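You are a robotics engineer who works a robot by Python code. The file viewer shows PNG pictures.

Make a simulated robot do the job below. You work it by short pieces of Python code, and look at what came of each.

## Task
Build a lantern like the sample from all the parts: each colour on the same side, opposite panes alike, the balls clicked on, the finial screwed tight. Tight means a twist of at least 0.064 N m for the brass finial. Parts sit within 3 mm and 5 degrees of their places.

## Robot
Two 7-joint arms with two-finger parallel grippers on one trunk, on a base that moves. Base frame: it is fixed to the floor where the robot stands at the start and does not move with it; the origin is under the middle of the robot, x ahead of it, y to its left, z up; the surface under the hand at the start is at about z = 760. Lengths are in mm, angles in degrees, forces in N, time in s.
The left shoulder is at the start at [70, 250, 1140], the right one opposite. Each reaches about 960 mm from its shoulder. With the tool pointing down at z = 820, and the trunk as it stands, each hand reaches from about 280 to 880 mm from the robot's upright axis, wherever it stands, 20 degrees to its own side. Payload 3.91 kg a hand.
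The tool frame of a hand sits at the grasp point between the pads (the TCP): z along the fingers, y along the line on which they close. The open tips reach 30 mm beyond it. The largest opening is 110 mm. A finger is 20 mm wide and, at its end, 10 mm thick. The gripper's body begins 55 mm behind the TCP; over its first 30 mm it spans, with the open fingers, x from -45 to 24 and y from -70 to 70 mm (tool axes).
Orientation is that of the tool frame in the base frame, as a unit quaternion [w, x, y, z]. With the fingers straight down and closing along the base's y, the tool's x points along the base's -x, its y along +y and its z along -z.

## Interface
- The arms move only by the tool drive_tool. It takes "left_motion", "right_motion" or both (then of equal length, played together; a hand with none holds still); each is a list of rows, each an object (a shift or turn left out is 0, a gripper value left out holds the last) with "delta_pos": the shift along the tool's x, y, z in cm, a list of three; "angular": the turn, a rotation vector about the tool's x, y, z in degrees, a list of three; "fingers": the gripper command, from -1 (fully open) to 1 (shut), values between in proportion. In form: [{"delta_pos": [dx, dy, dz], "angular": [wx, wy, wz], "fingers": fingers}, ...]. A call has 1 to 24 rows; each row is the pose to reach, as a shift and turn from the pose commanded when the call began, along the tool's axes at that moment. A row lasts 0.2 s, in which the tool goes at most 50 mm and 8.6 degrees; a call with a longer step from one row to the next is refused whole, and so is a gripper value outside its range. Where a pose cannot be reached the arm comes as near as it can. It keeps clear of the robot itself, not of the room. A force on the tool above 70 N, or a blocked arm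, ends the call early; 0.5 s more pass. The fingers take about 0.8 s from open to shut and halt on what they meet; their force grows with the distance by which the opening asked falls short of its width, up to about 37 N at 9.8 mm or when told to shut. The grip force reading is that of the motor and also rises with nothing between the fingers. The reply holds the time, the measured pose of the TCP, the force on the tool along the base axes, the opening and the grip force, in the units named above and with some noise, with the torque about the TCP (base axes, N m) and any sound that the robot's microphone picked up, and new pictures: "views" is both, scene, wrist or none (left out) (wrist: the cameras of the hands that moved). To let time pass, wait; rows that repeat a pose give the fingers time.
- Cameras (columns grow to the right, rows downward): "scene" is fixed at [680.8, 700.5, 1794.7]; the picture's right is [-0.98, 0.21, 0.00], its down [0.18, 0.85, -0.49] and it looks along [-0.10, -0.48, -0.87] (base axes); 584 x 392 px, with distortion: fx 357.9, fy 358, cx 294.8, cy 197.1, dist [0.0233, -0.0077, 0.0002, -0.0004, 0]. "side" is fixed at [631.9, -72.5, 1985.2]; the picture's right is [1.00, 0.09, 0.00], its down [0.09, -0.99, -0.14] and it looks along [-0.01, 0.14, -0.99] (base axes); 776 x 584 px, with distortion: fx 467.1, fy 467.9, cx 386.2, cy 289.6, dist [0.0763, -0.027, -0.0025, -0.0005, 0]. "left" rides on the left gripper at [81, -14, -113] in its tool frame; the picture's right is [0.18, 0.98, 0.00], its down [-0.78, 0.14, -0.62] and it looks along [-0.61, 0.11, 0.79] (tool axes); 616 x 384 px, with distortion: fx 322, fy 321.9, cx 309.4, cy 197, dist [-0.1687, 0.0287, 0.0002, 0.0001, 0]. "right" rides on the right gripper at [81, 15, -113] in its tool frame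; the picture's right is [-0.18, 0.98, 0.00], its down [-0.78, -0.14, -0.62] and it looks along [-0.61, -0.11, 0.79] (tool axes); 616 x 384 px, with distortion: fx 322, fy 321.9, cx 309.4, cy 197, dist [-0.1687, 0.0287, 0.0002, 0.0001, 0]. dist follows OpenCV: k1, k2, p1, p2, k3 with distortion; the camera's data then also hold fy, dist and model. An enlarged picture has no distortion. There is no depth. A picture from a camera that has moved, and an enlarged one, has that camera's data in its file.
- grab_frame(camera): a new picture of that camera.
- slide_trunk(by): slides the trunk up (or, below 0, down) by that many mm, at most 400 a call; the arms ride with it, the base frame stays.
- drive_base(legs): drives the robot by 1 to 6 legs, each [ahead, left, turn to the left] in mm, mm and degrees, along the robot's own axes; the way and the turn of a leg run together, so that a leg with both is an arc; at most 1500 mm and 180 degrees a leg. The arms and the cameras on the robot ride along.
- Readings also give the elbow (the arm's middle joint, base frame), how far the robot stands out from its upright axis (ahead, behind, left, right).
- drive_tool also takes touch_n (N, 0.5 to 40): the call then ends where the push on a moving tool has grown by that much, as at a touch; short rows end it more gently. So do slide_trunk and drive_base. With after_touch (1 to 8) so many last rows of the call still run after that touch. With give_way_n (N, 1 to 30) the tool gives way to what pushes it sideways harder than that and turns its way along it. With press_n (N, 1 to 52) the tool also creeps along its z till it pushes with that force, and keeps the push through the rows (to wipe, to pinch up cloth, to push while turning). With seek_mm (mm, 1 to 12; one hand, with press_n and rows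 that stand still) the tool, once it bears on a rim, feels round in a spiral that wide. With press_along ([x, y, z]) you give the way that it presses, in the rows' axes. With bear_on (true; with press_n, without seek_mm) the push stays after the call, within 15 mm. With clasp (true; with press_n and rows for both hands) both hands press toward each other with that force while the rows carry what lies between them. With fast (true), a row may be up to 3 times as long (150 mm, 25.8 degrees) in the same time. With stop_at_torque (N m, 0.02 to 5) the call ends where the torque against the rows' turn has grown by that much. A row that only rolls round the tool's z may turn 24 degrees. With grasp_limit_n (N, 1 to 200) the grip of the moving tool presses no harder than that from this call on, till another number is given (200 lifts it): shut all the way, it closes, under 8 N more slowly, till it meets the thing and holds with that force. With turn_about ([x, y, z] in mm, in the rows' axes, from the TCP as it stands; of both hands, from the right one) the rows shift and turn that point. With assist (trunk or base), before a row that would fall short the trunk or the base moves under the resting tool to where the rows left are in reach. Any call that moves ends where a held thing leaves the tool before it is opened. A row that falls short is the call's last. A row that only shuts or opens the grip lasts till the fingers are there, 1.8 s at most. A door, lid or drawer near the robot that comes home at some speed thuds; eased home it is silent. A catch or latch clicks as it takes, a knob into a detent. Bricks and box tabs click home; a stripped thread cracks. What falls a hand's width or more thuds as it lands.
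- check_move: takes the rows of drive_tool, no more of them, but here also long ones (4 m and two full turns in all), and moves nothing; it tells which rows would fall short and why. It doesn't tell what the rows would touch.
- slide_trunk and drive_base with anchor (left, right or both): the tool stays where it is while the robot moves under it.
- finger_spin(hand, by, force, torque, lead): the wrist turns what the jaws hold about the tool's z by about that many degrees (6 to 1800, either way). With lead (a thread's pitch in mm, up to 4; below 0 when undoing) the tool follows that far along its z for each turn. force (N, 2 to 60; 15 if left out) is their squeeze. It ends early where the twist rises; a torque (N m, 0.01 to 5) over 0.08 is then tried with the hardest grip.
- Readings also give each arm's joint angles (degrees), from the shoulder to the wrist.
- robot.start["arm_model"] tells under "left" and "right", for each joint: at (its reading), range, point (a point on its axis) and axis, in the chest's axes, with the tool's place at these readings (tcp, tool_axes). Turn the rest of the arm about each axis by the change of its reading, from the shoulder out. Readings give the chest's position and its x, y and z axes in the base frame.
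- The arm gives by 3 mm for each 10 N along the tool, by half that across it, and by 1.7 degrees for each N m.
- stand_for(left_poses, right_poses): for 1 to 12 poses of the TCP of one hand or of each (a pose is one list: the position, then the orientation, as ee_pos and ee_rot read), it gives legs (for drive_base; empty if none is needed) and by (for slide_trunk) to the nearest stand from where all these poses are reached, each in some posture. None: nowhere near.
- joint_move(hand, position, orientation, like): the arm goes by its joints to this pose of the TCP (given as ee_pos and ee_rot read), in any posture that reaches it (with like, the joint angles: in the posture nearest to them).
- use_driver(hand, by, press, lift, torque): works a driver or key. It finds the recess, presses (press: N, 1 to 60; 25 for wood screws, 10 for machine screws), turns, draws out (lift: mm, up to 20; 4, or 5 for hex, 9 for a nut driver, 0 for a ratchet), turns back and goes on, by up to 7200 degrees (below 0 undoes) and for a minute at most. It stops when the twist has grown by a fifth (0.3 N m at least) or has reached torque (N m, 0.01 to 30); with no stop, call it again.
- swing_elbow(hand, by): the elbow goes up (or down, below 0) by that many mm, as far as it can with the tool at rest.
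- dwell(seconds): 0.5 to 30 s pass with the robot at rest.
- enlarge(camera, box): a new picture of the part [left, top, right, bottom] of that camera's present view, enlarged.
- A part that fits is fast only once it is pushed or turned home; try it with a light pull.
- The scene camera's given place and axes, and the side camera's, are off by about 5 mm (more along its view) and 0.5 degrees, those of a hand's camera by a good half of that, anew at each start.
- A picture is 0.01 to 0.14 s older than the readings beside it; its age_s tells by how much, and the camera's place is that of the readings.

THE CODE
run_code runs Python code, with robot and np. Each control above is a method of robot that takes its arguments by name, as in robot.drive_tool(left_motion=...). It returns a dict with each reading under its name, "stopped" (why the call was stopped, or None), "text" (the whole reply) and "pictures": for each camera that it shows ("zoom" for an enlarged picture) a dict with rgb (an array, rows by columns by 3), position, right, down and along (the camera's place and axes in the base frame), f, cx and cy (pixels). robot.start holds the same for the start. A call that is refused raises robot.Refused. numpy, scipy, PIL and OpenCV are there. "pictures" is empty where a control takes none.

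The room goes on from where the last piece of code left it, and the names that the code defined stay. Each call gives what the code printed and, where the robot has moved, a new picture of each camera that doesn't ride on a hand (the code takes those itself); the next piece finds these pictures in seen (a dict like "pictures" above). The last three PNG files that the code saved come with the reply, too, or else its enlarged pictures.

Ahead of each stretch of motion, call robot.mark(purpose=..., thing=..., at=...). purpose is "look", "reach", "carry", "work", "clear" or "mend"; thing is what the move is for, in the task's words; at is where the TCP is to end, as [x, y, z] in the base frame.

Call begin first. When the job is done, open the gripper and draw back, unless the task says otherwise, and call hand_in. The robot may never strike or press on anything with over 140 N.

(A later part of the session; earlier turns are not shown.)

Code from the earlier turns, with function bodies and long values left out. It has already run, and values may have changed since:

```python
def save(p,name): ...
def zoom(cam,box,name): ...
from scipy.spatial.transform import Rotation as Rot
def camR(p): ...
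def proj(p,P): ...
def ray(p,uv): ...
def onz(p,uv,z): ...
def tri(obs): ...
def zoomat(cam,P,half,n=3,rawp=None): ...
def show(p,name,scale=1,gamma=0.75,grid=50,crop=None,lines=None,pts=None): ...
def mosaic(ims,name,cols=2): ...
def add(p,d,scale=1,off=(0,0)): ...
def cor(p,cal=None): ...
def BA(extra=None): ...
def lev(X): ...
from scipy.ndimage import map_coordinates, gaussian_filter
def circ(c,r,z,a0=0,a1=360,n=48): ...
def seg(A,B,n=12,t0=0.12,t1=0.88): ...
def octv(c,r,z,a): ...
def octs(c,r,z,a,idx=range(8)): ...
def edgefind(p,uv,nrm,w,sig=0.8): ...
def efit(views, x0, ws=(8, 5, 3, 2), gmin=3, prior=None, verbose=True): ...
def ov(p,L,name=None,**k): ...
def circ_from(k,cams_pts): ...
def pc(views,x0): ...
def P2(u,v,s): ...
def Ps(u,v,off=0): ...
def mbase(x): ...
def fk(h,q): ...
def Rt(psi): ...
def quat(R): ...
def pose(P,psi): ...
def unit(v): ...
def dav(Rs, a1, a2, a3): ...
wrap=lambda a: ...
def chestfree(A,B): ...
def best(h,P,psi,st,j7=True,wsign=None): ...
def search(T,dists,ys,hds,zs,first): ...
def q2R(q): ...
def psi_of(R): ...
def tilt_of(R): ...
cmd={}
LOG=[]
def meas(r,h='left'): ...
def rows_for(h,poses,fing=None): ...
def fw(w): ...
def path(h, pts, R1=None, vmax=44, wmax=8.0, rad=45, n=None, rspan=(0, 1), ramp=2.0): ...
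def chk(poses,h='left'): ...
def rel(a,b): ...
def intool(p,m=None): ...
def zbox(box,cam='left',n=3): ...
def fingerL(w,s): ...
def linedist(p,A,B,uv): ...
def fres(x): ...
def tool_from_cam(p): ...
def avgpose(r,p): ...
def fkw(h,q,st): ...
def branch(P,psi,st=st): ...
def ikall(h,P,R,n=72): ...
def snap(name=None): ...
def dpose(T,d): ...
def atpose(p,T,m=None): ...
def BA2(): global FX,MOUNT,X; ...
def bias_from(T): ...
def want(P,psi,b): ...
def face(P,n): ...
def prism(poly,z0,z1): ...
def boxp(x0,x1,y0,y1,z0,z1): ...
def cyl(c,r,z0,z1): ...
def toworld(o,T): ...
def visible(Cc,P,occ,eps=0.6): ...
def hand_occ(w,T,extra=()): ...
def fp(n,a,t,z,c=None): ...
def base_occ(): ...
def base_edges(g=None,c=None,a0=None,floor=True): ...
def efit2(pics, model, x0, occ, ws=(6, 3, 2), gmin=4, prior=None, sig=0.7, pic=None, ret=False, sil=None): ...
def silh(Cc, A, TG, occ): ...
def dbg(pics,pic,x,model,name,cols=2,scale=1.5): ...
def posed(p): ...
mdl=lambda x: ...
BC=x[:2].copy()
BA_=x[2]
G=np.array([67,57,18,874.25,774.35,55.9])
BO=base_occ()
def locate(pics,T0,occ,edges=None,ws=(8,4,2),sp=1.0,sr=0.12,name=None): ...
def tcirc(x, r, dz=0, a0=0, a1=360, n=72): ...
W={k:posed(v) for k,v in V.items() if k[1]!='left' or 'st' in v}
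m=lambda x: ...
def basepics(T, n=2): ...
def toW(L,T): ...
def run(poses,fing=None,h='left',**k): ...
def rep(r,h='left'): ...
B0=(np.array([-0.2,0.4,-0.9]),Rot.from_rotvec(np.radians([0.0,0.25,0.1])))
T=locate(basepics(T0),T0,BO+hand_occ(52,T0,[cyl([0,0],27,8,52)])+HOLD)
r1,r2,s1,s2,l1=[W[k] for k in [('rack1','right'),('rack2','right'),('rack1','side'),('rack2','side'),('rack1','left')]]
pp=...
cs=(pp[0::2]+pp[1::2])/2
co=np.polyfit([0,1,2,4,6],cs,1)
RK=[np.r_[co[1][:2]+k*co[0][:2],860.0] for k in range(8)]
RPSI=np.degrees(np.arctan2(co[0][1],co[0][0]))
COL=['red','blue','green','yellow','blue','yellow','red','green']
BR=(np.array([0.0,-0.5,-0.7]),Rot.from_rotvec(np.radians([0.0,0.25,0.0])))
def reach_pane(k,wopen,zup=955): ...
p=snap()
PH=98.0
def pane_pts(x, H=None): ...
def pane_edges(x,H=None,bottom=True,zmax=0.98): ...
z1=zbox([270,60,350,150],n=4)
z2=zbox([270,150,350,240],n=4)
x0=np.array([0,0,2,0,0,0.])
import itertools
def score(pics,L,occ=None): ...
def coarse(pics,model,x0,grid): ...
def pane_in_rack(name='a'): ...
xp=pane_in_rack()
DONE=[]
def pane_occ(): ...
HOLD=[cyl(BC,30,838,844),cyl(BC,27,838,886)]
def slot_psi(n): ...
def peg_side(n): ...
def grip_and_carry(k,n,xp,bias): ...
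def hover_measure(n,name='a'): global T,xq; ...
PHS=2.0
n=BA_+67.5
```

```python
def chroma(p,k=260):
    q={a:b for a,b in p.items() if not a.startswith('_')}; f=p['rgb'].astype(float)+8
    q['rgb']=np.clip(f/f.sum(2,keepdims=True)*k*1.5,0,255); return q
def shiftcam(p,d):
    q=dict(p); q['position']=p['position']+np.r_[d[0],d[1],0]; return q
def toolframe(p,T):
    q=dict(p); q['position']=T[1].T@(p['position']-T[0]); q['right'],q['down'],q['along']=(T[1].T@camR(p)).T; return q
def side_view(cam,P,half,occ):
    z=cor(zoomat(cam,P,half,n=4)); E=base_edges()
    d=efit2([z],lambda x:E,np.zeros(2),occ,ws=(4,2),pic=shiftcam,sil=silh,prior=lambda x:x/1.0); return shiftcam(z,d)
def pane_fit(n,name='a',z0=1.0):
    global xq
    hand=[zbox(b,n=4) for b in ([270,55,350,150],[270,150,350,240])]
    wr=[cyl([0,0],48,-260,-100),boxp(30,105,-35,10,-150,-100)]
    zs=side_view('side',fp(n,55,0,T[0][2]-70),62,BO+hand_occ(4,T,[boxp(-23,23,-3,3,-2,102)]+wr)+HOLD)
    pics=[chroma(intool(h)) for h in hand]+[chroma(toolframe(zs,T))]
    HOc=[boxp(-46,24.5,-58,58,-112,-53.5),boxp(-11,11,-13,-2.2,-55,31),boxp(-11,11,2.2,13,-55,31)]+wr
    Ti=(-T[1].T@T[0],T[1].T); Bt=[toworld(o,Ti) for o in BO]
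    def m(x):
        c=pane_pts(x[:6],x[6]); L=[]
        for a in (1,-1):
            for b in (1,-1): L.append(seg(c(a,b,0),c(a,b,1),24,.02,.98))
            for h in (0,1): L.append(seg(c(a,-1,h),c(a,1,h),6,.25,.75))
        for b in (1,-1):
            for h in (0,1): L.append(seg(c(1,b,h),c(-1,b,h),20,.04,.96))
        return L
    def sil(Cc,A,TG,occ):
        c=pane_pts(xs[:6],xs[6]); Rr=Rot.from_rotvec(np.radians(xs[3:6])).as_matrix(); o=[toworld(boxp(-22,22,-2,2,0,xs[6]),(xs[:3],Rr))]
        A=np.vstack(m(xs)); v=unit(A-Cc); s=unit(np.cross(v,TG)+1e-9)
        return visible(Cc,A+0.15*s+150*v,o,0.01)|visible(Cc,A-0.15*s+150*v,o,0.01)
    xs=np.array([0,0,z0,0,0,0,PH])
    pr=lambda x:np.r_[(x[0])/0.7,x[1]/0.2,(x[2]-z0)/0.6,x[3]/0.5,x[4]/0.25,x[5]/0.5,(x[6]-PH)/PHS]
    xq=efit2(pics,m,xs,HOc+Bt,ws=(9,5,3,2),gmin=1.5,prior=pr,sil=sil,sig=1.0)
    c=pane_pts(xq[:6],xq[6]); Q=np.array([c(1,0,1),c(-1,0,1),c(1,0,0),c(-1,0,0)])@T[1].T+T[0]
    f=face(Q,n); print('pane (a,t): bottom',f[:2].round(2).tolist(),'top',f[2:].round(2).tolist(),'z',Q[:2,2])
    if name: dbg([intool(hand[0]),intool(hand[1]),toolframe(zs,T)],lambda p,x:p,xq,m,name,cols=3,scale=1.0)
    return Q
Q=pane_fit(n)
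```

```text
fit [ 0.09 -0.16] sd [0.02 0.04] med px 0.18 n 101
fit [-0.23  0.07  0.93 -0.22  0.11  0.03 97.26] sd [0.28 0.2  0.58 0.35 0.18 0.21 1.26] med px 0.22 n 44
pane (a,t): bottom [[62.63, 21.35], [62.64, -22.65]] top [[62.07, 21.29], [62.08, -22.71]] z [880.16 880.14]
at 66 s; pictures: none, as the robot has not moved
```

View /workdir/runs/start0/a.png

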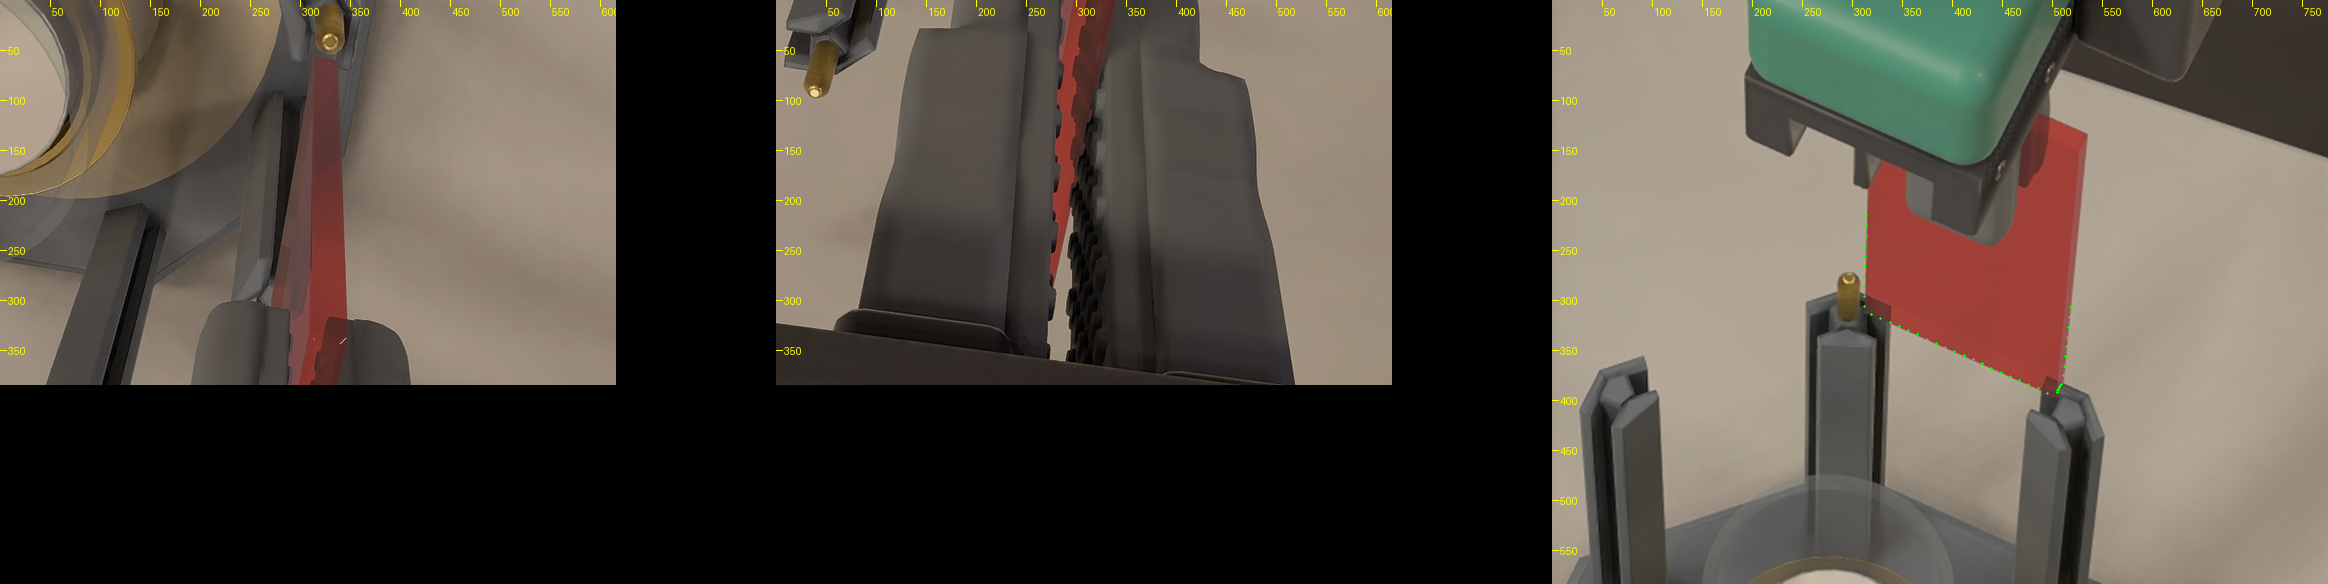

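```python
def pane_fit(n,name='a',z0=1.0):
    global xq
    hand=[zbox(b,n=4) for b in ([270,55,350,150],[270,150,350,240])]
    wr=[cyl([0,0],40,-260,-100),boxp(30,105,-35,10,-150,-100)]
    zs=side_view('side',fp(n,55,0,T[0][2]-70),62,BO+hand_occ(4,T,[boxp(-23,23,-3,3,-2,102)]+wr)+HOLD)
    pics=[chroma(intool(h)) for h in hand]+[chroma(toolframe(zs,T))]
    HOc=[boxp(-24,24.5,-56,56,-108,-53.5),boxp(-46,-20,-22,22,-108,-53.5),boxp(-11,11,-13,-1.5,-55,31),boxp(-11,11,2.2,13,-55,31),boxp(-13,13,-19,-2.2,-55,9),boxp(-13,13,2.2,19,-55,9)]
    Ti=(-T[1].T@T[0],T[1].T); Bt=[toworld(o,Ti) for o in BO+HOLD]
    def m(x):
        c=pane_pts(x[:6],x[6]); L=[]
        for a in (1,-1):
            for b in (1,-1): L.append(seg(c(a,b,0),c(a,b,1),24,.02,.98))
            for h in (0,1): L.append(seg(c(a,-1,h),c(a,1,h),8,.25,.75))
        for b in (1,-1):
            for h in (0,1): L.append(seg(c(1,b,h),c(-1,b,h),20,.04,.96))
        return L
    xs=np.array([0,0,z0,0,0,0,PH])
    def sil(Cc,A,TG,occ):
        o=[boxp(-22,22,-2,2,z0,z0+PH)]
        A=np.vstack(m(xs)); v=unit(A-Cc); s=unit(np.cross(v,TG)+1e-9); F=Cc+(A-Cc)*2
        return visible(Cc,F+0.2*s,o,0.01)|visible(Cc,F-0.2*s,o,0.01)
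    pr=lambda x:np.r_[(x[0])/0.7,x[1]/0.2,(x[2]-z0)/0.6,x[3]/0.5,x[4]/0.25,x[5]/0.5,(x[6]-PH)/PHS]
    xq=efit2(pics,m,xs,lambda p:HOc+Bt+(wr if p['cam']!='left' else []),ws=(7,5,3,2),gmin=1.5,prior=pr,sil=sil,sig=1.0)
    c=pane_pts(xq[:6],xq[6]); Q=np.array([c(1,0,1),c(-1,0,1),c(1,0,0),c(-1,0,0)])@T[1].T+T[0]
    f=face(Q,n); print('pane (a,t): bottom',f[:2].round(2).tolist(),'top',f[2:].round(2).tolist(),'z',Q[:2,2])
    if name: dbg([intool(hand[0]),toolframe(zs,T)],lambda p,x:p,xq,m,name,cols=2,scale=1.2) if efit2.T.pop(1) is not None else 0
    return Q
Q=pane_fit(n)
```

```text
fit [ 0.09 -0.15] sd [0.02 0.04] med px 0.17 n 100
fit [-0.25 -0.19  1.03 -0.01 -0.02  0.35 95.92] sd [0.08 0.04 0.23 0.03 0.07 0.1  0.26] med px 0.28 n 127
pane (a,t): bottom [[62.14, 21.13], [61.9, -22.87]] top [[61.94, 21.28], [61.7, -22.72]] z [881.36 881.43]
at 66 s; pictures: a.png
```

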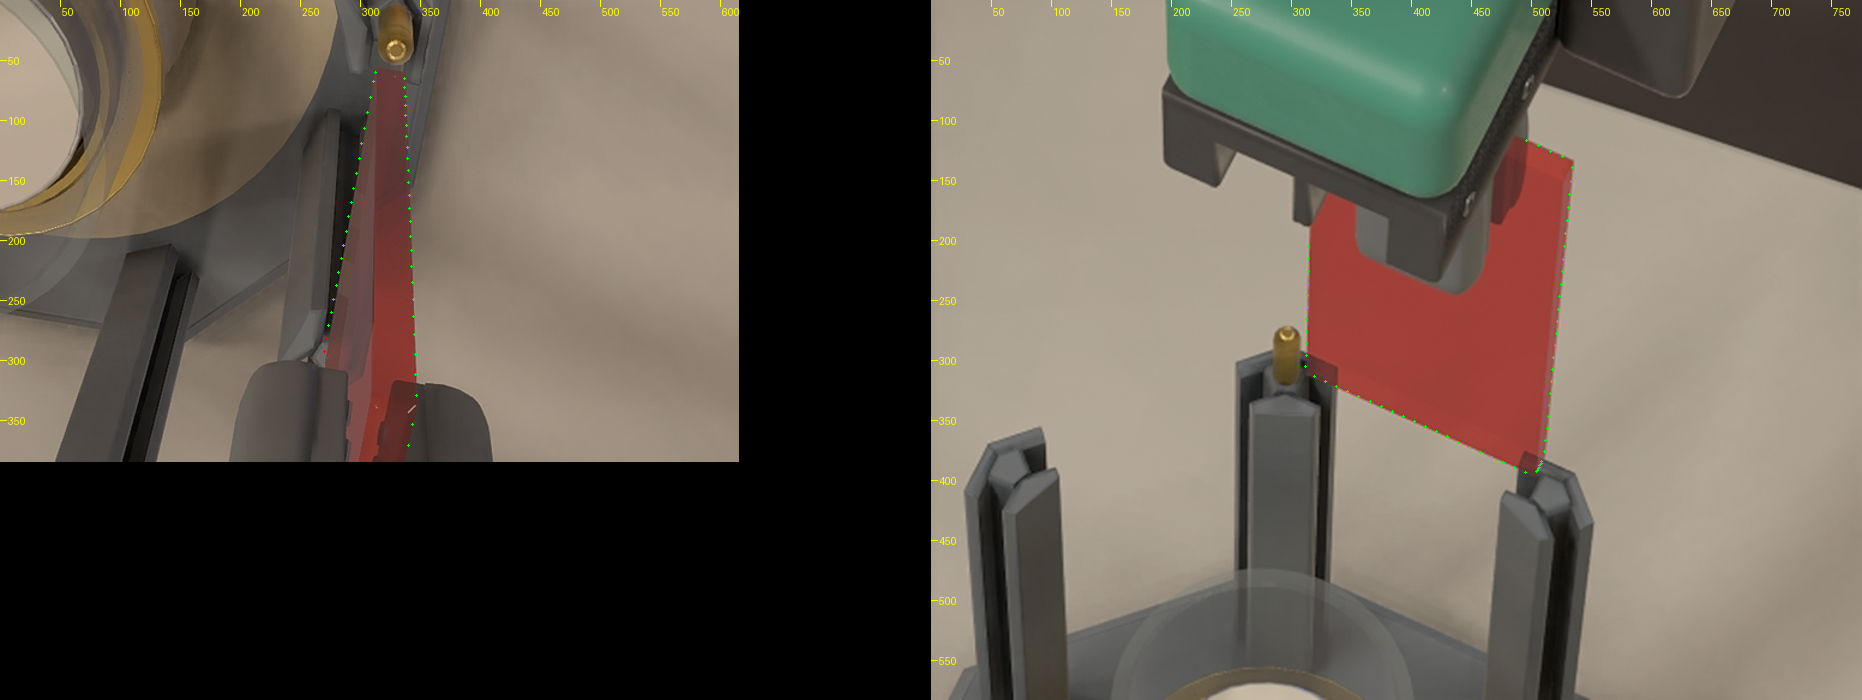

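```python
PH=96.0; PHS=0.2
def insert(n,Q,touch=6,decay=0.4,mean=(-0.3,0.4)):
    P,R=cmd['left']; b=bias_from(T)[0]
    c=Q[:2].mean(0); ctop=Q[2:].mean(0)
    d=np.r_[fp(n,62,0,0)[:2]-c[:2]+decay*(b[:2]-np.array(mean)),0]
    dz=c[2]-G[4]+0.8
    lean=np.r_[(c-ctop)[:2],0]   # at the end the top has to lie over the slot, too
    P1=P+d+[0,0,-min(2.5,c[2]-876.5)]; Pe=P+d+[0,0,-dz]+0.5*lean
    ps=[(P1,R)]+[(P1+(Pe-P1)*u,R) for u in np.r_[np.linspace(0,0.96,21)[1:],0.98,1.0]]
    print('shift',d); r=run(ps,touch_n=touch)
    left_=meas(r)[0][2]-(T[0][2]-(c[2]-G[4])); print('left to floor (reading) %.1f'%left_)
    return r,left_
r,left_=insert(n,Q)
def after(n,name='a'):
    global T
    p=snap(); T0=avgpose(LOG[-1],p)
    T=locate(basepics(T0),T0,BO+hand_occ(4,T0,[boxp(-23,23,-3,3,-2,102)])+HOLD,ws=(12,6,3,2))
    c=pane_pts(xq[:6],xq[6]); Q=np.array([c(1,0,1),c(-1,0,1),c(1,0,0),c(-1,0,0)])@T[1].T+T[0]
    print('pane (a,t)',face(Q,n).round(2).tolist(),'z',Q[:,2])
    if name: show(p,name,scale=1.5)
    return Q
Q=after(n)
```

```text
shift [-1.17  0.43  0.  ]
t 70.8 P [617.1 517.8 872.8] psi -20.28 tilt [0.25 0.07] F [-0.4, 0.0, 2.4] T [0.0, 0.1, 0.03] w 3.3 gf 23.5 q [113, 119, -125, 85, 80, -75, -14] d [0.89 0.07 1.29]
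left to floor (reading) 1.5
cam-derived TCP [616.14 518.6  872.39] d [-0.07  0.87  0.88] [0.09 0.1  0.13]
fit [-0.89 -0.1   0.21 -0.08  0.07 -0.05] sd [0.03 0.03 0.06 0.03 0.02 0.02] med px 0.14 n 260
located [615.73 518.1  872.8 ] psi -20.34 tilt [ 0.13 -0.  ] bias [-0.48  0.37  1.29] [-0.    0.12  0.1 ]
pane (a,t) [[62.01, 21.44], [61.74, -22.56], [61.92, 21.67], [61.65, -22.33]] z [775.8  775.91 871.72 871.83]
at 71 s; pictures: scene, side, a.png
```

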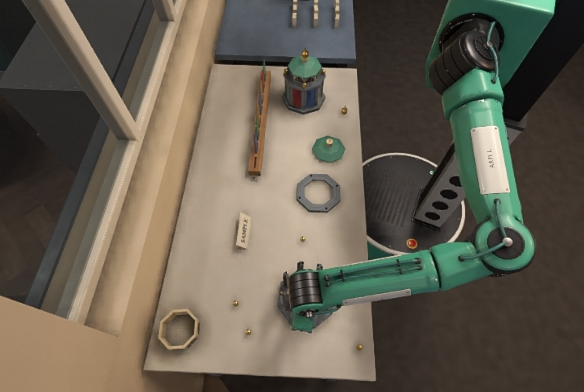

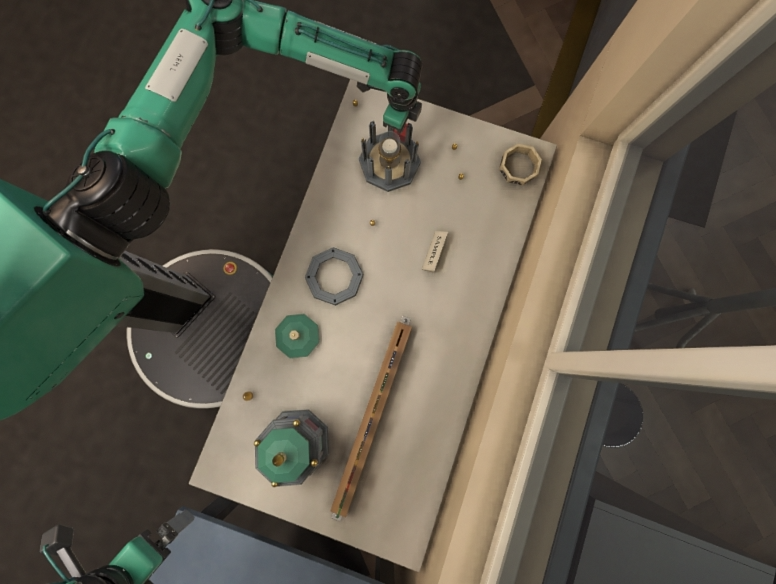

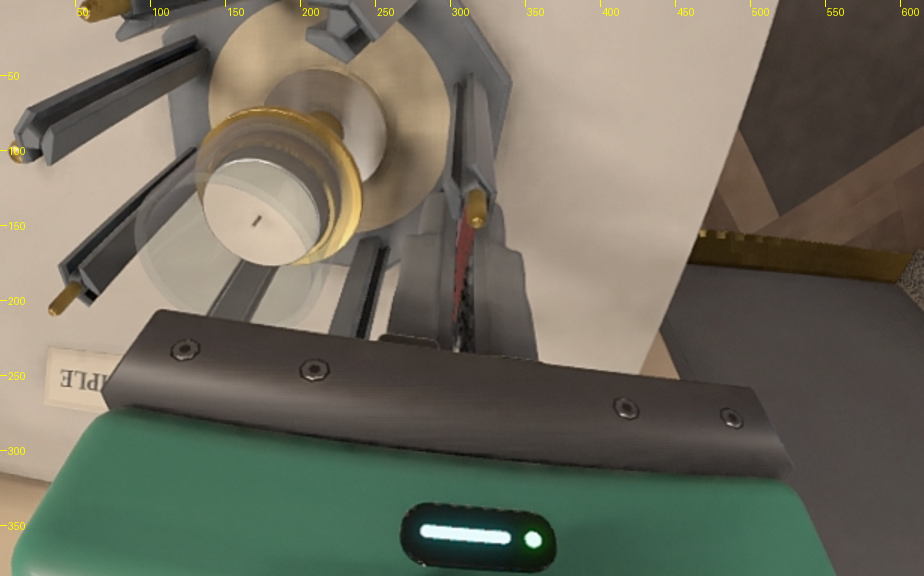

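```python
def release(k,n):
    robot.mark(purpose='clear',thing=COL[k]+' pane',at=[float(v) for v in cmd['left'][0]+[0,0,70]])
    run([cmd['left']],[fw(14)]); DONE.append(n)
def pane_tops(name='b'):
    z=side_view('side',[BC[0],BC[1],830],100,BO+HOLD)
    L=[np.array([fp(n,a,t,872) for a,t in [(60,-18),(60,18),(64,18),(64,-18),(60,-18)]]) for n in DONE]
    ov(z,L,name,scale=1.3); return z
release(0,n); r=reach_pane(1,14); p=snap(); xp=pane_in_rack(); z=pane_tops()
```

```text
t 71.5 P [615.5 519.2 870.7] psi -20.28 tilt [ 0.11 -0.02] F [0.1, 0.7, 1.0] T [-0.01, -0.05, 0.03] w 14.4 gf 0.1 q [113, 119, -125, 85, 80, -75, -14] d [-0.71  1.47 -0.81]
    ['left_mean force: [-0.37, -0.09, 1.06]']
19 rows: every row is in reach
t 75.8 P [649.8 -71.1 860.8] psi -104.38 tilt [0.04 0.32] F [0.6, 0.0, -0.4] T [-0.03, 0.04, 0.03] w 22.2 gf 0.0 q [91, 51, -120, 96, 87, -61, -24] d [ 1.31  0.32 -1.9 ]
cam-derived TCP [649.55 -70.02 860.03] d [ 1.06  1.4  -2.67] [0.26 0.23 0.11]
fit [-1.06 -0.77  1.22 -0.06  0.01  0.06] sd [0.13 0.02 0.2  0.04 0.12 0.05] med px 0.13 n 99
fit [ 0.01 -0.17] sd [0.02 0.04] med px 0.26 n 252
at 76 s; pictures: scene, side, a.png, b.png
```

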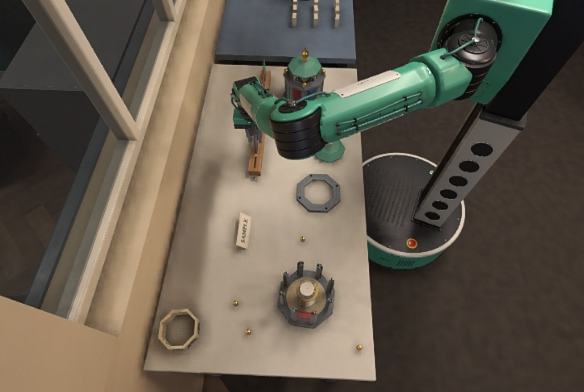

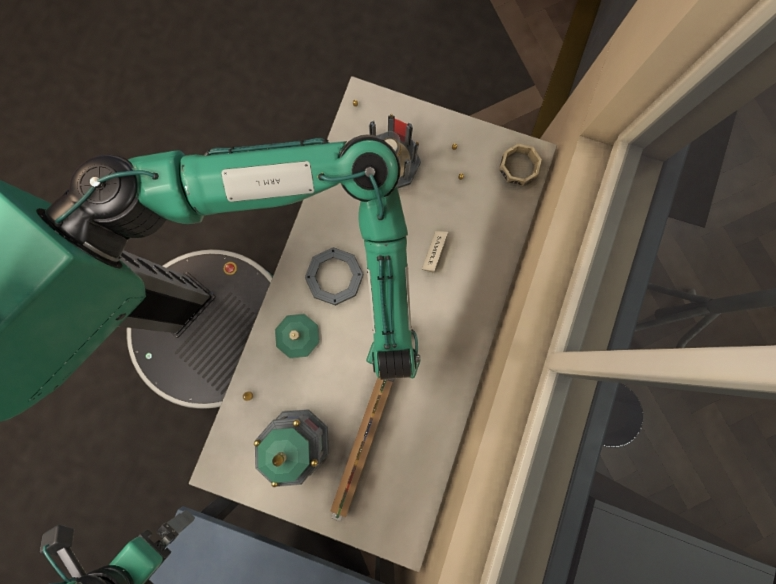

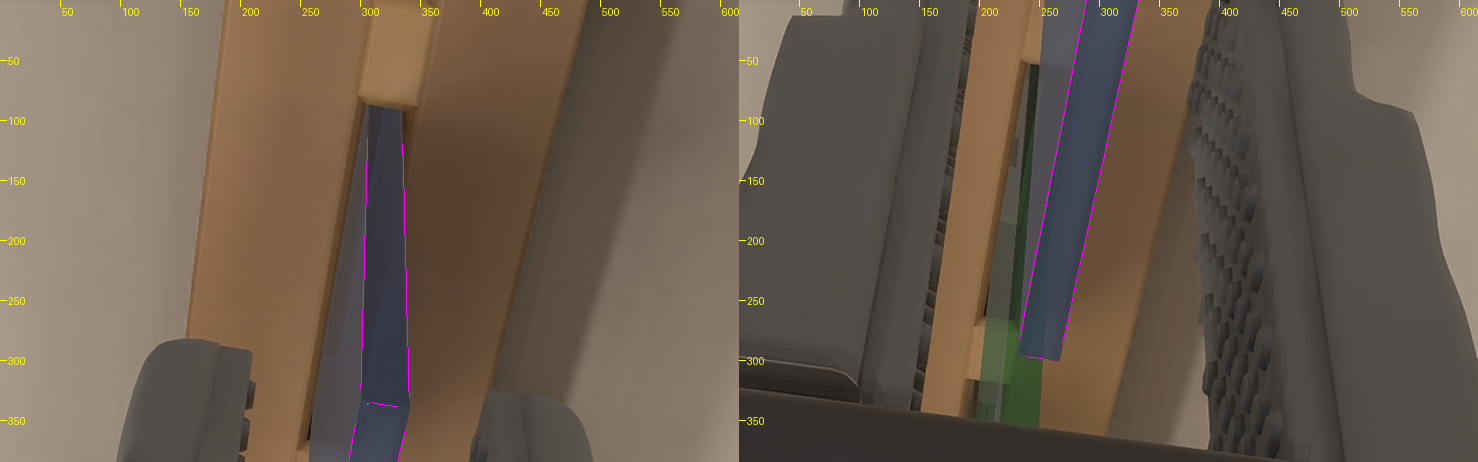

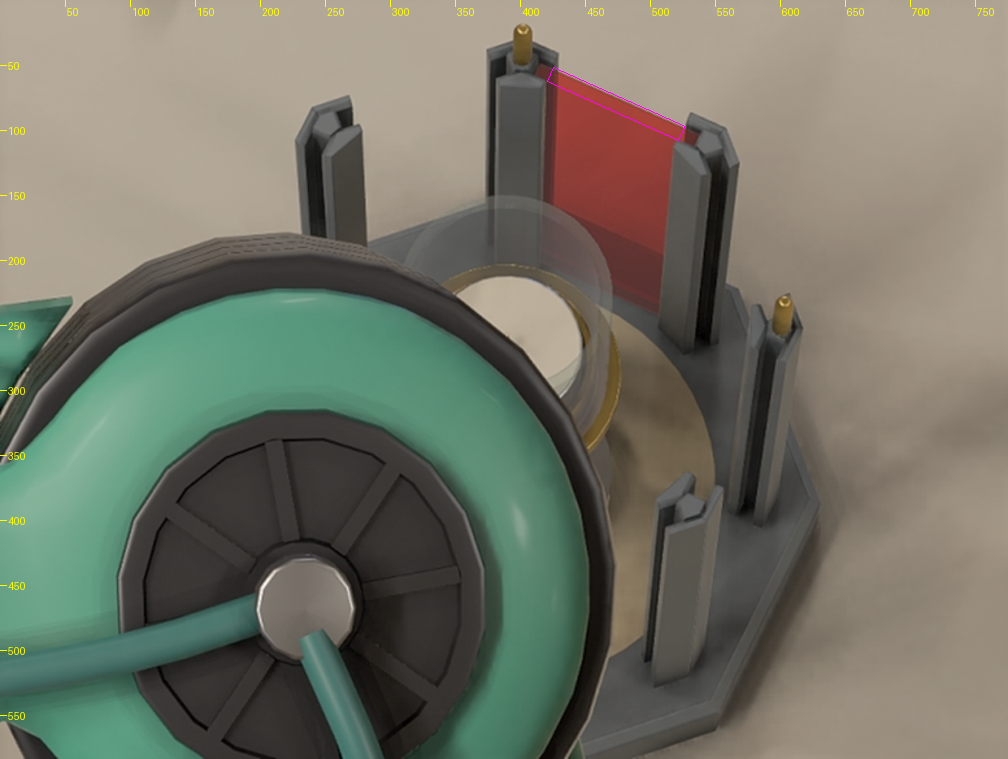

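```python
PH=97.0; PHS=0.6
def hover(n,z0):
    global T
    p=snap(); T0=avgpose(LOG[-1],p)
    T=locate(basepics(T0),T0,BO+hand_occ(4,T0,[boxp(-23,23,-3,3,-2,102)])+HOLD)
    return pane_fit(n,z0=z0)
n=BA_+112.5; print(slot_psi(n))
r=grip_and_carry(1,n,xp,B0); Q=hover(n,xp[2])
```

```text
-155.33551596248515
t 76.8 P [647.8 -72.4 863.1] psi -104.38 tilt [0.02 0.16] F [0.8, -0.2, 2.2] T [0.02, 0.03, -0.01] w 3.2 gf 29.4 q [91, 51, -120, 96, 87, -61, -24] d [ 0.32 -0.14  0.4 ]
18 rows: every row is in reach
lowest pane edge over base 909.8 first rows [[0.0, 0.0, 7.3], [0.0, 0.0, 29.3], [-1.2, 8.7, 63.5], [-7.1, 51.5, 79.9]]
t 80.8 P [567.4 517.  977.7] psi -155.40 tilt [0. 0.] F [0.9, -0.5, 0.0] T [0.0, 0.02, -0.03] w 2.9 gf 21.8 q [107, 127, -104, 98, 80, -91, -148] d [ 0.31  1.67 -0.92]
cam-derived TCP [567.26 518.   977.05] d [ 0.18  2.67 -1.57] [0.09 0.1  0.01]
fit [ 0.22 -0.59  0.3   0.12 -0.16 -0.09] sd [0.05 0.07 0.07 0.03 0.02 0.02] med px 0.17 n 500
located [567.55 516.91 977.68] psi -155.51 tilt [0.24 0.16] bias [ 0.47  1.57 -0.94] [ 0.16  0.01 -0.07]
fit [ 0.19 -0.08] sd [0.02 0.05] med px 0.27 n 102
fit [ 0.5  -0.11  1.12  0.08 -0.38  0.14 96.59] sd [0.1  0.06 0.45 0.04 0.09 0.12 0.5 ] med px 0.41 n 93
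pane (a,t): bottom [[63.0, -21.94], [63.24, 22.06]] top [[62.78, -22.1], [63.02, 21.9]] z [879.94 880.02]
at 81 s; pictures: scene, side, a.png
```

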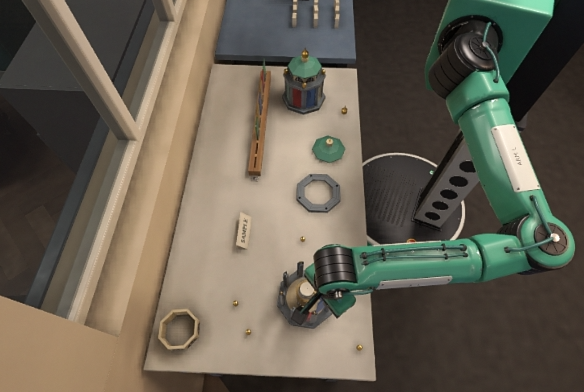

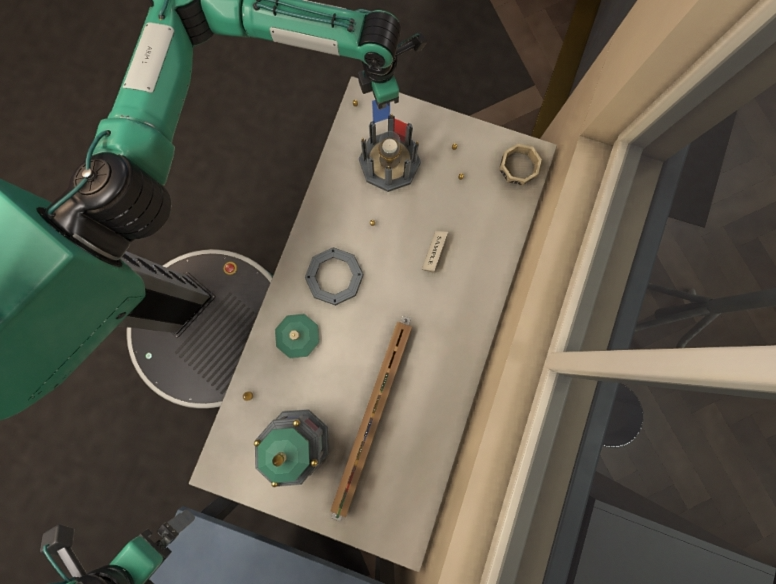

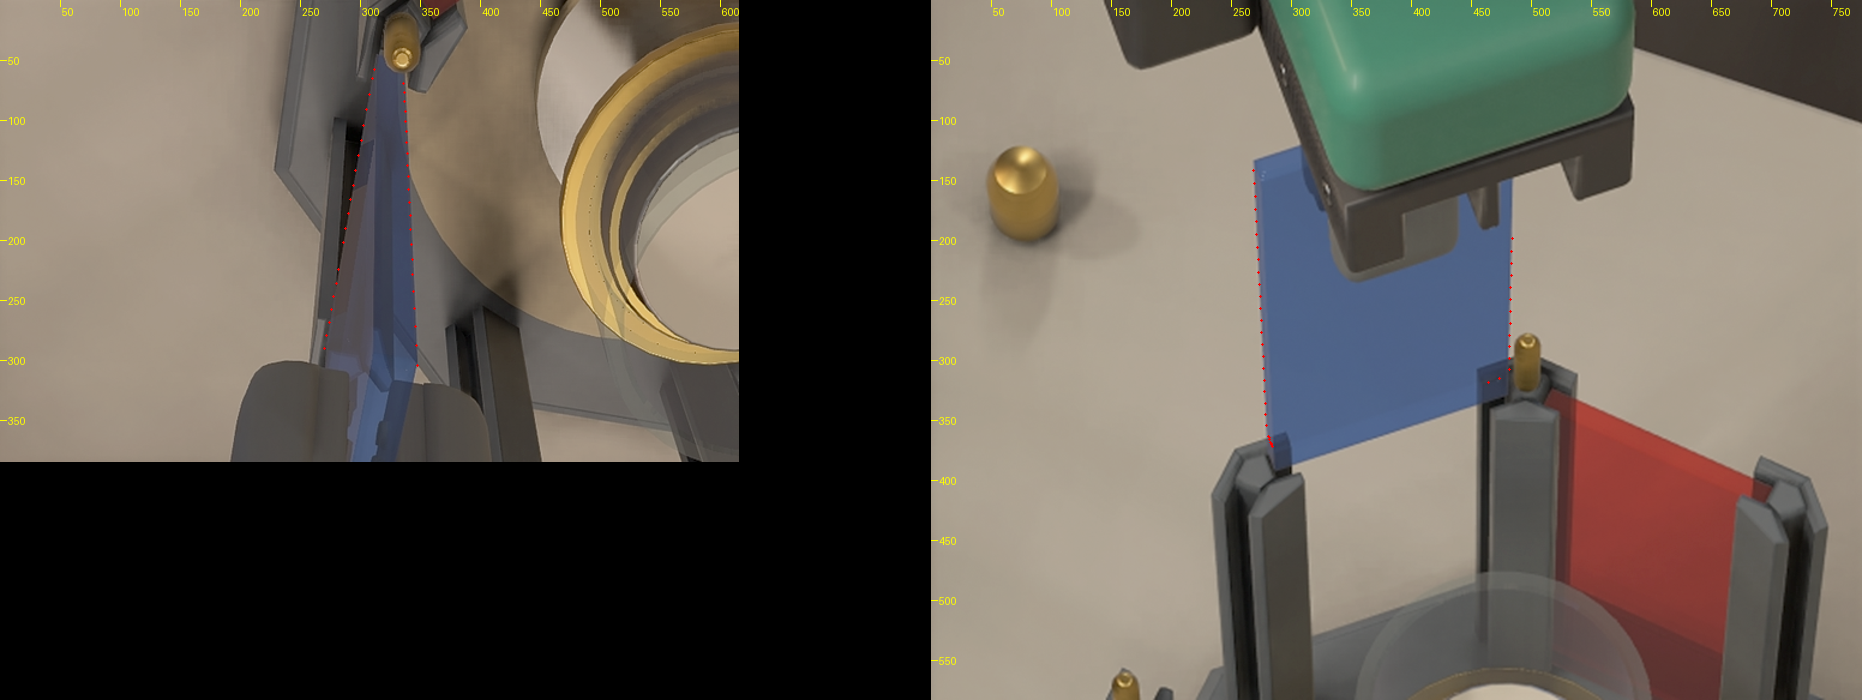

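```python
def pane_fit(n,name='a',z0=1.0):
    global xq
    hand=[zbox(b,n=4) for b in ([270,50,350,150],[270,150,350,240])]
    wr=[cyl([0,0],40,-260,-100),boxp(30,105,-35,10,-150,-100)]
    zs=side_view('side',fp(n,55,0,T[0][2]-70),62,BO+hand_occ(4,T,[boxp(-23,23,-3,3,-2,106)]+wr)+HOLD)
    pics=[chroma(intool(h)) for h in hand]+[chroma(toolframe(zs,T))]
    HOc=[boxp(-24,24.5,-56,56,-108,-53.5),boxp(-46,-20,-22,22,-108,-53.5),boxp(-11,11,-13,-1.5,-55,31),boxp(-11,11,2.2,13,-55,31),boxp(-13,13,-19,-2.2,-55,9),boxp(-13,13,2.2,19,-55,9)]
    Ti=(-T[1].T@T[0],T[1].T); Bt=[toworld(o,Ti) for o in BO+HOLD]
    def m(x):
        c=pane_pts(x[:6],x[6]); L=[]
        for a in (1,-1):
            for b in (1,-1): L.append(seg(c(a,b,0),c(a,b,1),24,.02,.98))
            for h in (0,1): L.append(seg(c(a,-1,h),c(a,1,h),8,.25,.75))
        for b in (1,-1):
            for h in (0,1): L.append(seg(c(1,b,h),c(-1,b,h),20,.04,.96))
        return L
    xs=np.array([0,0,z0,0,0,0,PH])
    def sil(Cc,A,TG,occ):
        x0=np.array([0,0,xs[2],0,0,0,PH]); o=[boxp(-22,22,-2,2,xs[2],xs[2]+PH)]
        A=np.vstack(m(x0)); v=unit(A-Cc); s=unit(np.cross(v,TG)+1e-9); F=Cc+(A-Cc)*2
        return visible(Cc,F+0.2*s,o,0.01)|visible(Cc,F-0.2*s,o,0.01)
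    oc=lambda p:HOc+Bt+(wr if p['cam']!='left' else [])
    A=np.vstack(m(xs)); TG=np.vstack([unit(np.gradient(l,axis=0)) for l in m(xs)])
    vis=[visible(p['position'],A,oc(p))&sil(p['position'],A,TG,None) for p in pics]
    for p in pics:
        s=gaussian_filter(p['rgb'].astype(np.float32),(1.8,1.8,0)); p['_g']=(np.gradient(s,axis=1),np.gradient(s,axis=0))
    def sc(x):
        A=np.vstack(m(x)); tot=0
        for p,v in zip(pics,vis):
            uv=proj(p,A[v]); tg=unit(proj(p,A[v]+0.05*TG[v])-uv); H,Wd=p['rgb'].shape[:2]
            ok=(uv[:,0]>2)&(uv[:,0]<Wd-3)&(uv[:,1]>2)&(uv[:,1]<H-3); i=uv[ok].round().astype(int)
            tot+=np.sqrt(np.linalg.norm(-tg[ok,1:2]*p['_g'][0][i[:,1],i[:,0]]+tg[ok,0:1]*p['_g'][1][i[:,1],i[:,0]],axis=1)).sum()
        return tot
    cand=[xs+[a,0,b,0,c,0,0] for a in (-1.6,-0.8,0,0.8,1.6) for b in np.arange(-4,12.1,1) for c in (-2,-1.3,-0.6,0,0.6,1.3,2)]
    xs=max(cand,key=sc); print('coarse',xs); za=xs[2]
    pr=lambda x:np.r_[(x[0])/1.0,x[1]/0.2,(x[2]-za)/1.5,x[3]/0.5,x[4]/0.6,x[5]/0.5,(x[6]-PH)/PHS]
    xq=efit2(pics,m,xs,oc,ws=(6,4,2,2),gmin=1.5,prior=pr,sil=sil,sig=1.0)
    c=pane_pts(xq[:6],xq[6]); Q=np.array([c(1,0,1),c(-1,0,1),c(1,0,0),c(-1,0,0)])@T[1].T+T[0]
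    f=face(Q,n); print('pane (a,t): bottom',f[:2].round(2).tolist(),'top',f[2:].round(2).tolist(),'z',Q[:2,2])
    pane_fit.n=sum(len(t[0]) for t in efit2.T); efit2.T.pop(1)
    if name: dbg([intool(hand[0]),toolframe(zs,T)],lambda p,x:p,xq,m,name,cols=2,scale=1.2)
    return Q
Q=pane_fit(n,z0=xp[2])
```

```text
fit [ 0.19 -0.08] sd [0.02 0.05] med px 0.27 n 101
coarse [ 0.    0.    7.22  0.    0.    0.   97.  ]
fit [ 0.47 -0.06  7.85 -0.02 -0.49 -0.11 96.14] sd [0.08 0.03 0.18 0.03 0.07 0.08 0.21] med px 0.2 n 123
pane (a,t): bottom [[62.89, -21.76], [62.94, 22.24]] top [[62.84, -22.1], [62.88, 21.9]] z [873.61 873.76]
at 81 s; pictures: a.png
```

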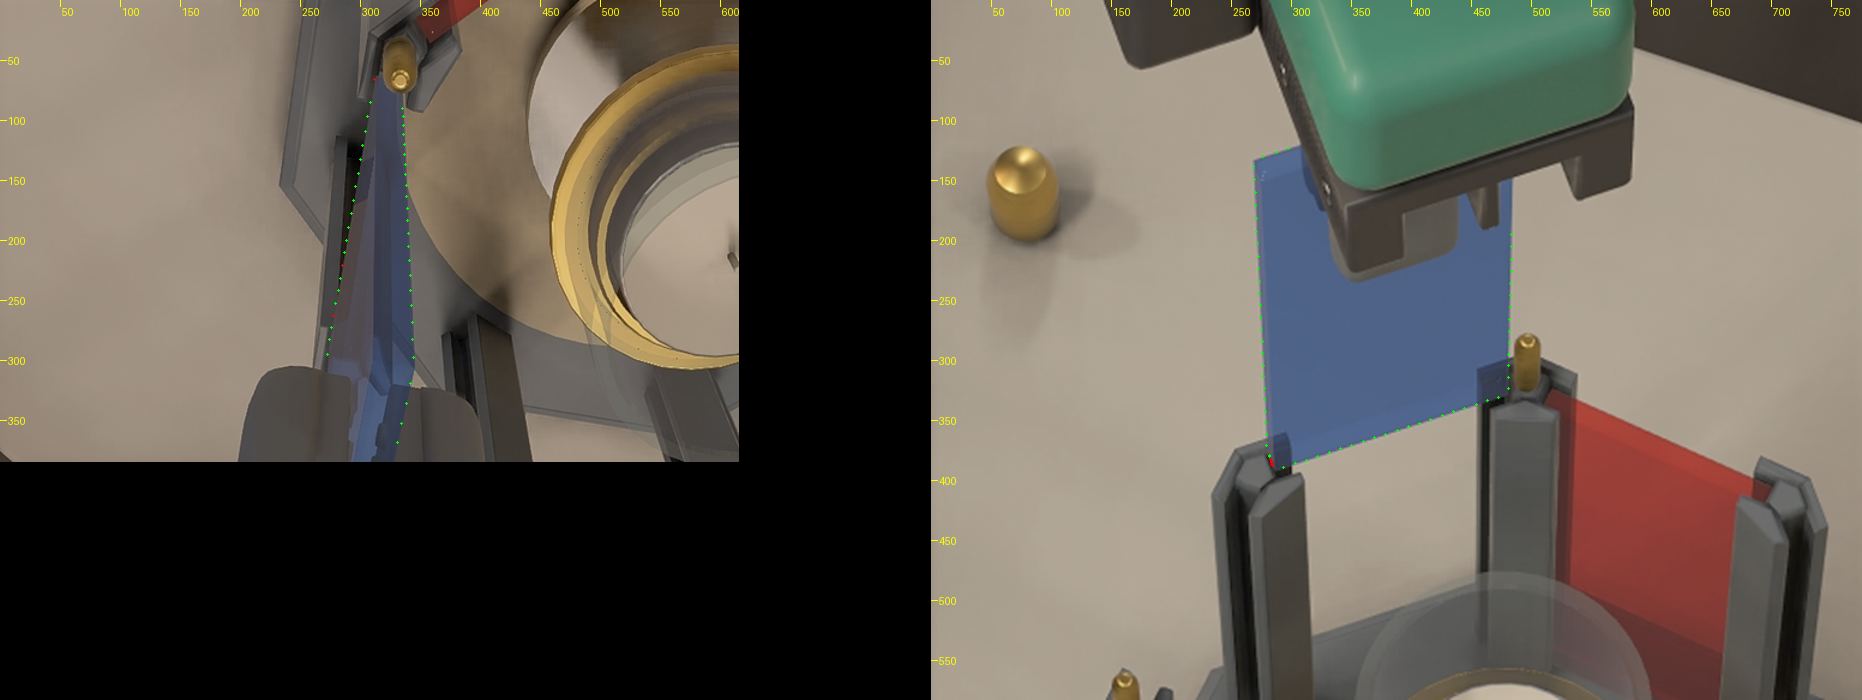

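```python
PH=96.2; PHS=0.3
def insert(n,Q,touch=6,decay=0.3,mean=(-0.2,0.6)):
    P,R=cmd['left']; b=bias_from(T)[0]
    c=Q[:2].mean(0); ctop=Q[2:].mean(0)
    d=np.r_[fp(n,61.95,0,0)[:2]-c[:2]+decay*(b[:2]-np.array(mean)),0]
    dz=c[2]-G[4]+1.0+max(0,-0.2-b[2])
    lean=np.r_[(c-ctop)[:2],0]
    P1=P+d+[0,0,-np.clip(c[2]-877,0,3)]; Pe=P+d+[0,0,-dz]+0.5*lean
    ps=[(P1,R)]+[(P1+(Pe-P1)*u,R) for u in np.r_[0.025,np.linspace(0.025,0.96,20)[1:],0.98,1.0]]
    print('shift',d); r=run(ps,touch_n=touch)
    left_=meas(r)[0][2]-(T[0][2]-(c[2]-G[4])); print('left to floor (reading) %.1f'%left_)
    return r,left_
r,left_=insert(n,Q); Q=after(n)
```

```text
shift [ 0.82 -0.48  0.  ]
t 86.2 P [567.4 515.3 879.2] psi -155.29 tilt [0.11 0.02] F [-0.1, 2.1, 1.5] T [0.06, -0.01, 0.03] w 2.9 gf 21.5 q [111, 126, -120, 94, 77, -78, -148] d [-0.34  0.5   0.  ]
    ["stopped in row 23 (left hand): the force on the tool changed by as much as was asked; the commanded pose now lies on the row's line, as far along as the tool got"]
left to floor (reading) 0.9
cam-derived TCP [568.12 516.8  878.66] d [ 0.38  1.99 -0.54] [ 0.15 -0.02  0.04]
fit [ 0.47 -0.23  0.4   0.08 -0.06 -0.11] sd [0.02 0.03 0.07 0.02 0.02 0.02] med px 0.14 n 317
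located [568.23 515.82 879.33] psi -155.46 tilt [0.25 0.17] bias [0.49 1.01 0.13] [ 0.17  0.   -0.02]
pane (a,t) [[61.64, -21.95], [61.65, 22.05], [61.58, -22.27], [61.59, 21.73]] z [775.27 775.41 871.41 871.56]
at 86 s; pictures: scene, side, a.png
```

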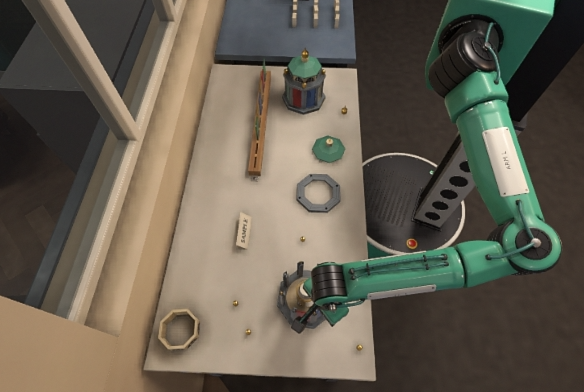

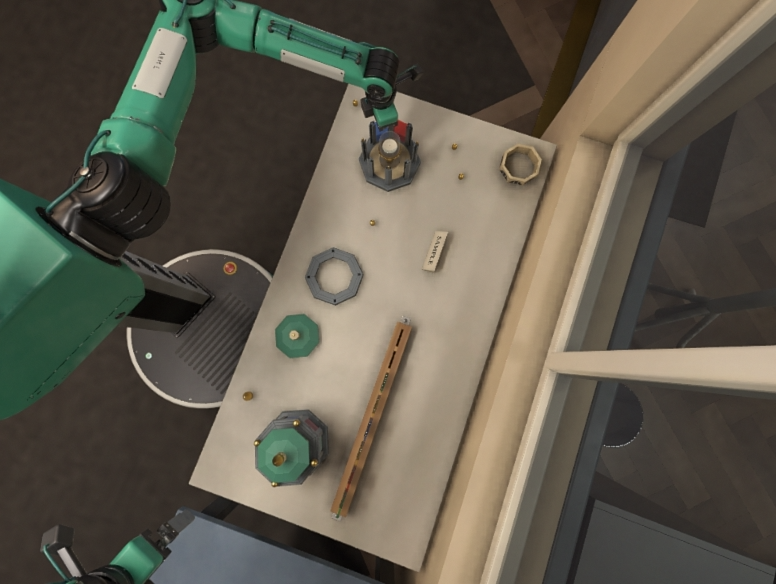

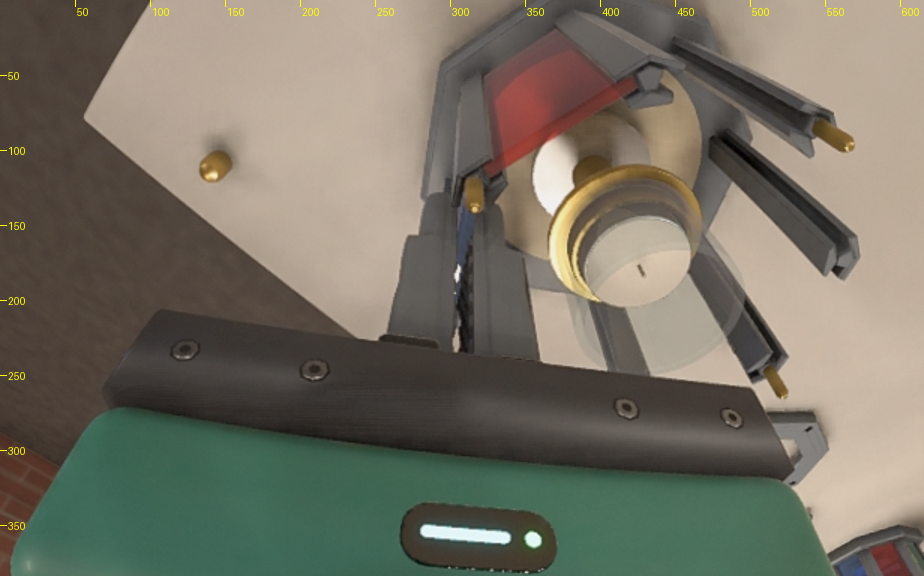

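```python
def grip_and_carry(k,n,xp,bias):
    P,R=cmd['left']; Pn=P+R@np.array([xp[0],xp[1],0.0])
    r=run([(Pn,R),(Pn,R)],[fw(12),1.0],grasp_limit_n=200)
    assert 1<r['left_grip_width']<5.5
    tgt=fp(n,62,0,872.5)
    robot.mark(purpose='carry',thing=COL[k]+' pane into its grooves',at=[float(v) for v in tgt])
    Pb,Rb=want(fp(n,62,-1.3*peg_side(n),880.5+PH+xp[2]),slot_psi(n),bias)
    d=unit(np.r_[Pb[:2]-Pn[:2],0])
    ps=path('left',[Pn+[0,0,85],Pb-d*130+[0,0,42],Pb+[0,0,42],Pb],Rb,rad=[25,60,18],vmax=48,ramp=3.4,rspan=(0.11,0.88))
    A=np.array([q[0] for q in ps]); t=chk(ps); assert 'every row' in t
    near=np.linalg.norm(A[:,:2]-BC,axis=1)<115; off=np.linalg.norm(A[:,:2]-Pb[:2],axis=1)>1.0
    print('lowest pane edge over base',(A[near&off,2]-PH-1).min().round(1),'first rows',(A[:4]-Pn).round(1).tolist())
    return run(ps)
BR=(np.array([0.2,0.3,-1.2]),Rot.from_rotvec(np.radians([0.05,0.22,0.0])))
B0=(np.array([-0.3,0.9,-0.8]),Rot.from_rotvec(np.radians([0.1,0.12,0.05])))
release(1,n); r=reach_pane(2,14); p=snap(); xp=pane_in_rack('b')
assert abs(xp[0])<2.8 and abs(xp[1])<2.8
n=BA_+22.5
r=grip_and_carry(2,n,xp,B0); Q=hover(n,xp[2])
```

```text
t 86.7 P [567.6 516.2 878.6] psi -155.29 tilt [0. 0.] F [-0.2, -0.1, 1.0] T [-0.01, -0.01, 0.01] w 13.8 gf 0.1 q [111, 126, -120, 94, 77, -78, -148] d [-0.14  1.4  -0.6 ]
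    ['left_mean force: [0.05, 0.41, 0.24]']
20 rows: every row is in reach
t 91.3 P [ 634.2 -126.7  862.2] psi -104.38 tilt [0.09 0.07] F [-0.7, -1.1, 0.6] T [0.01, 0.03, 0.0] w 22.1 gf 0.0 q [90, 44, -118, 93, 88, -62, -20] d [ 0.35  1.67 -1.  ]
cam-derived TCP [ 633.38 -126.68  860.55] d [-0.47  1.69 -2.65] [ 0.22  0.08 -0.03]
fit [-0.61  0.02  1.42  0.07 -0.1  -0.07] sd [0.13 0.02 0.19 0.04 0.12 0.05] med px 0.13 n 97
t 92.1 P [ 633.5 -129.3  861.8] psi -104.38 tilt [0.02 0.16] F [0.6, 0.0, 0.4] T [0.0, 0.04, 0.02] w 3.1 gf 36.9 q [90, 44, -118, 93, 88, -62, -20] d [-0.21 -0.33 -1.4 ]
19 rows: every row is in reach
lowest pane edge over base 909.1 first rows [[0.0, 0.0, 6.9], [0.0, 0.0, 27.4], [0.0, 0.1, 61.7], [0.9, 32.5, 89.8]]
t 96.4 P [649.8 486.3 976.7] psi -65.35 tilt [-0.12 -0.19] F [0.2, -0.2, -1.2] T [0.02, 0.02, 0.01] w 3.1 gf 37.4 q [111, 115, -110, 88, 82, -89, -55] d [-0.42  0.13 -2.22]
cam-derived TCP [651.27 486.21 977.63] d [ 1.05  0.04 -1.29] [-0.1   0.25  0.01]
fit [ 0.03 -0.04  1.05  0.04  0.12 -0.04] sd [0.08 0.09 0.08 0.03 0.02 0.03] med px 0.2 n 315
located [650.57 486.21 978.21] psi -65.40 tilt [-0.25 -0.15] bias [ 0.35  0.04 -0.71] [-0.05  0.37 -0.01]
fit [ 0.09 -0.09] sd [0.02 0.05] med px 0.21 n 100
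coarse [ 0.8   0.    2.42  0.   -0.6   0.   96.2 ]
fit [ 0.64 -0.26  1.76 -0.03 -0.37  0.23 96.11] sd [0.16 0.03 0.28 0.03 0.12 0.09 0.26] med px 0.18 n 115
pane (a,t): bottom [[61.64, 22.22], [61.42, -21.78]] top [[62.07, 22.89], [61.85, -21.1]] z [880.19 880.5 ]
at 96 s; pictures: scene, side, b.png, a.png
```

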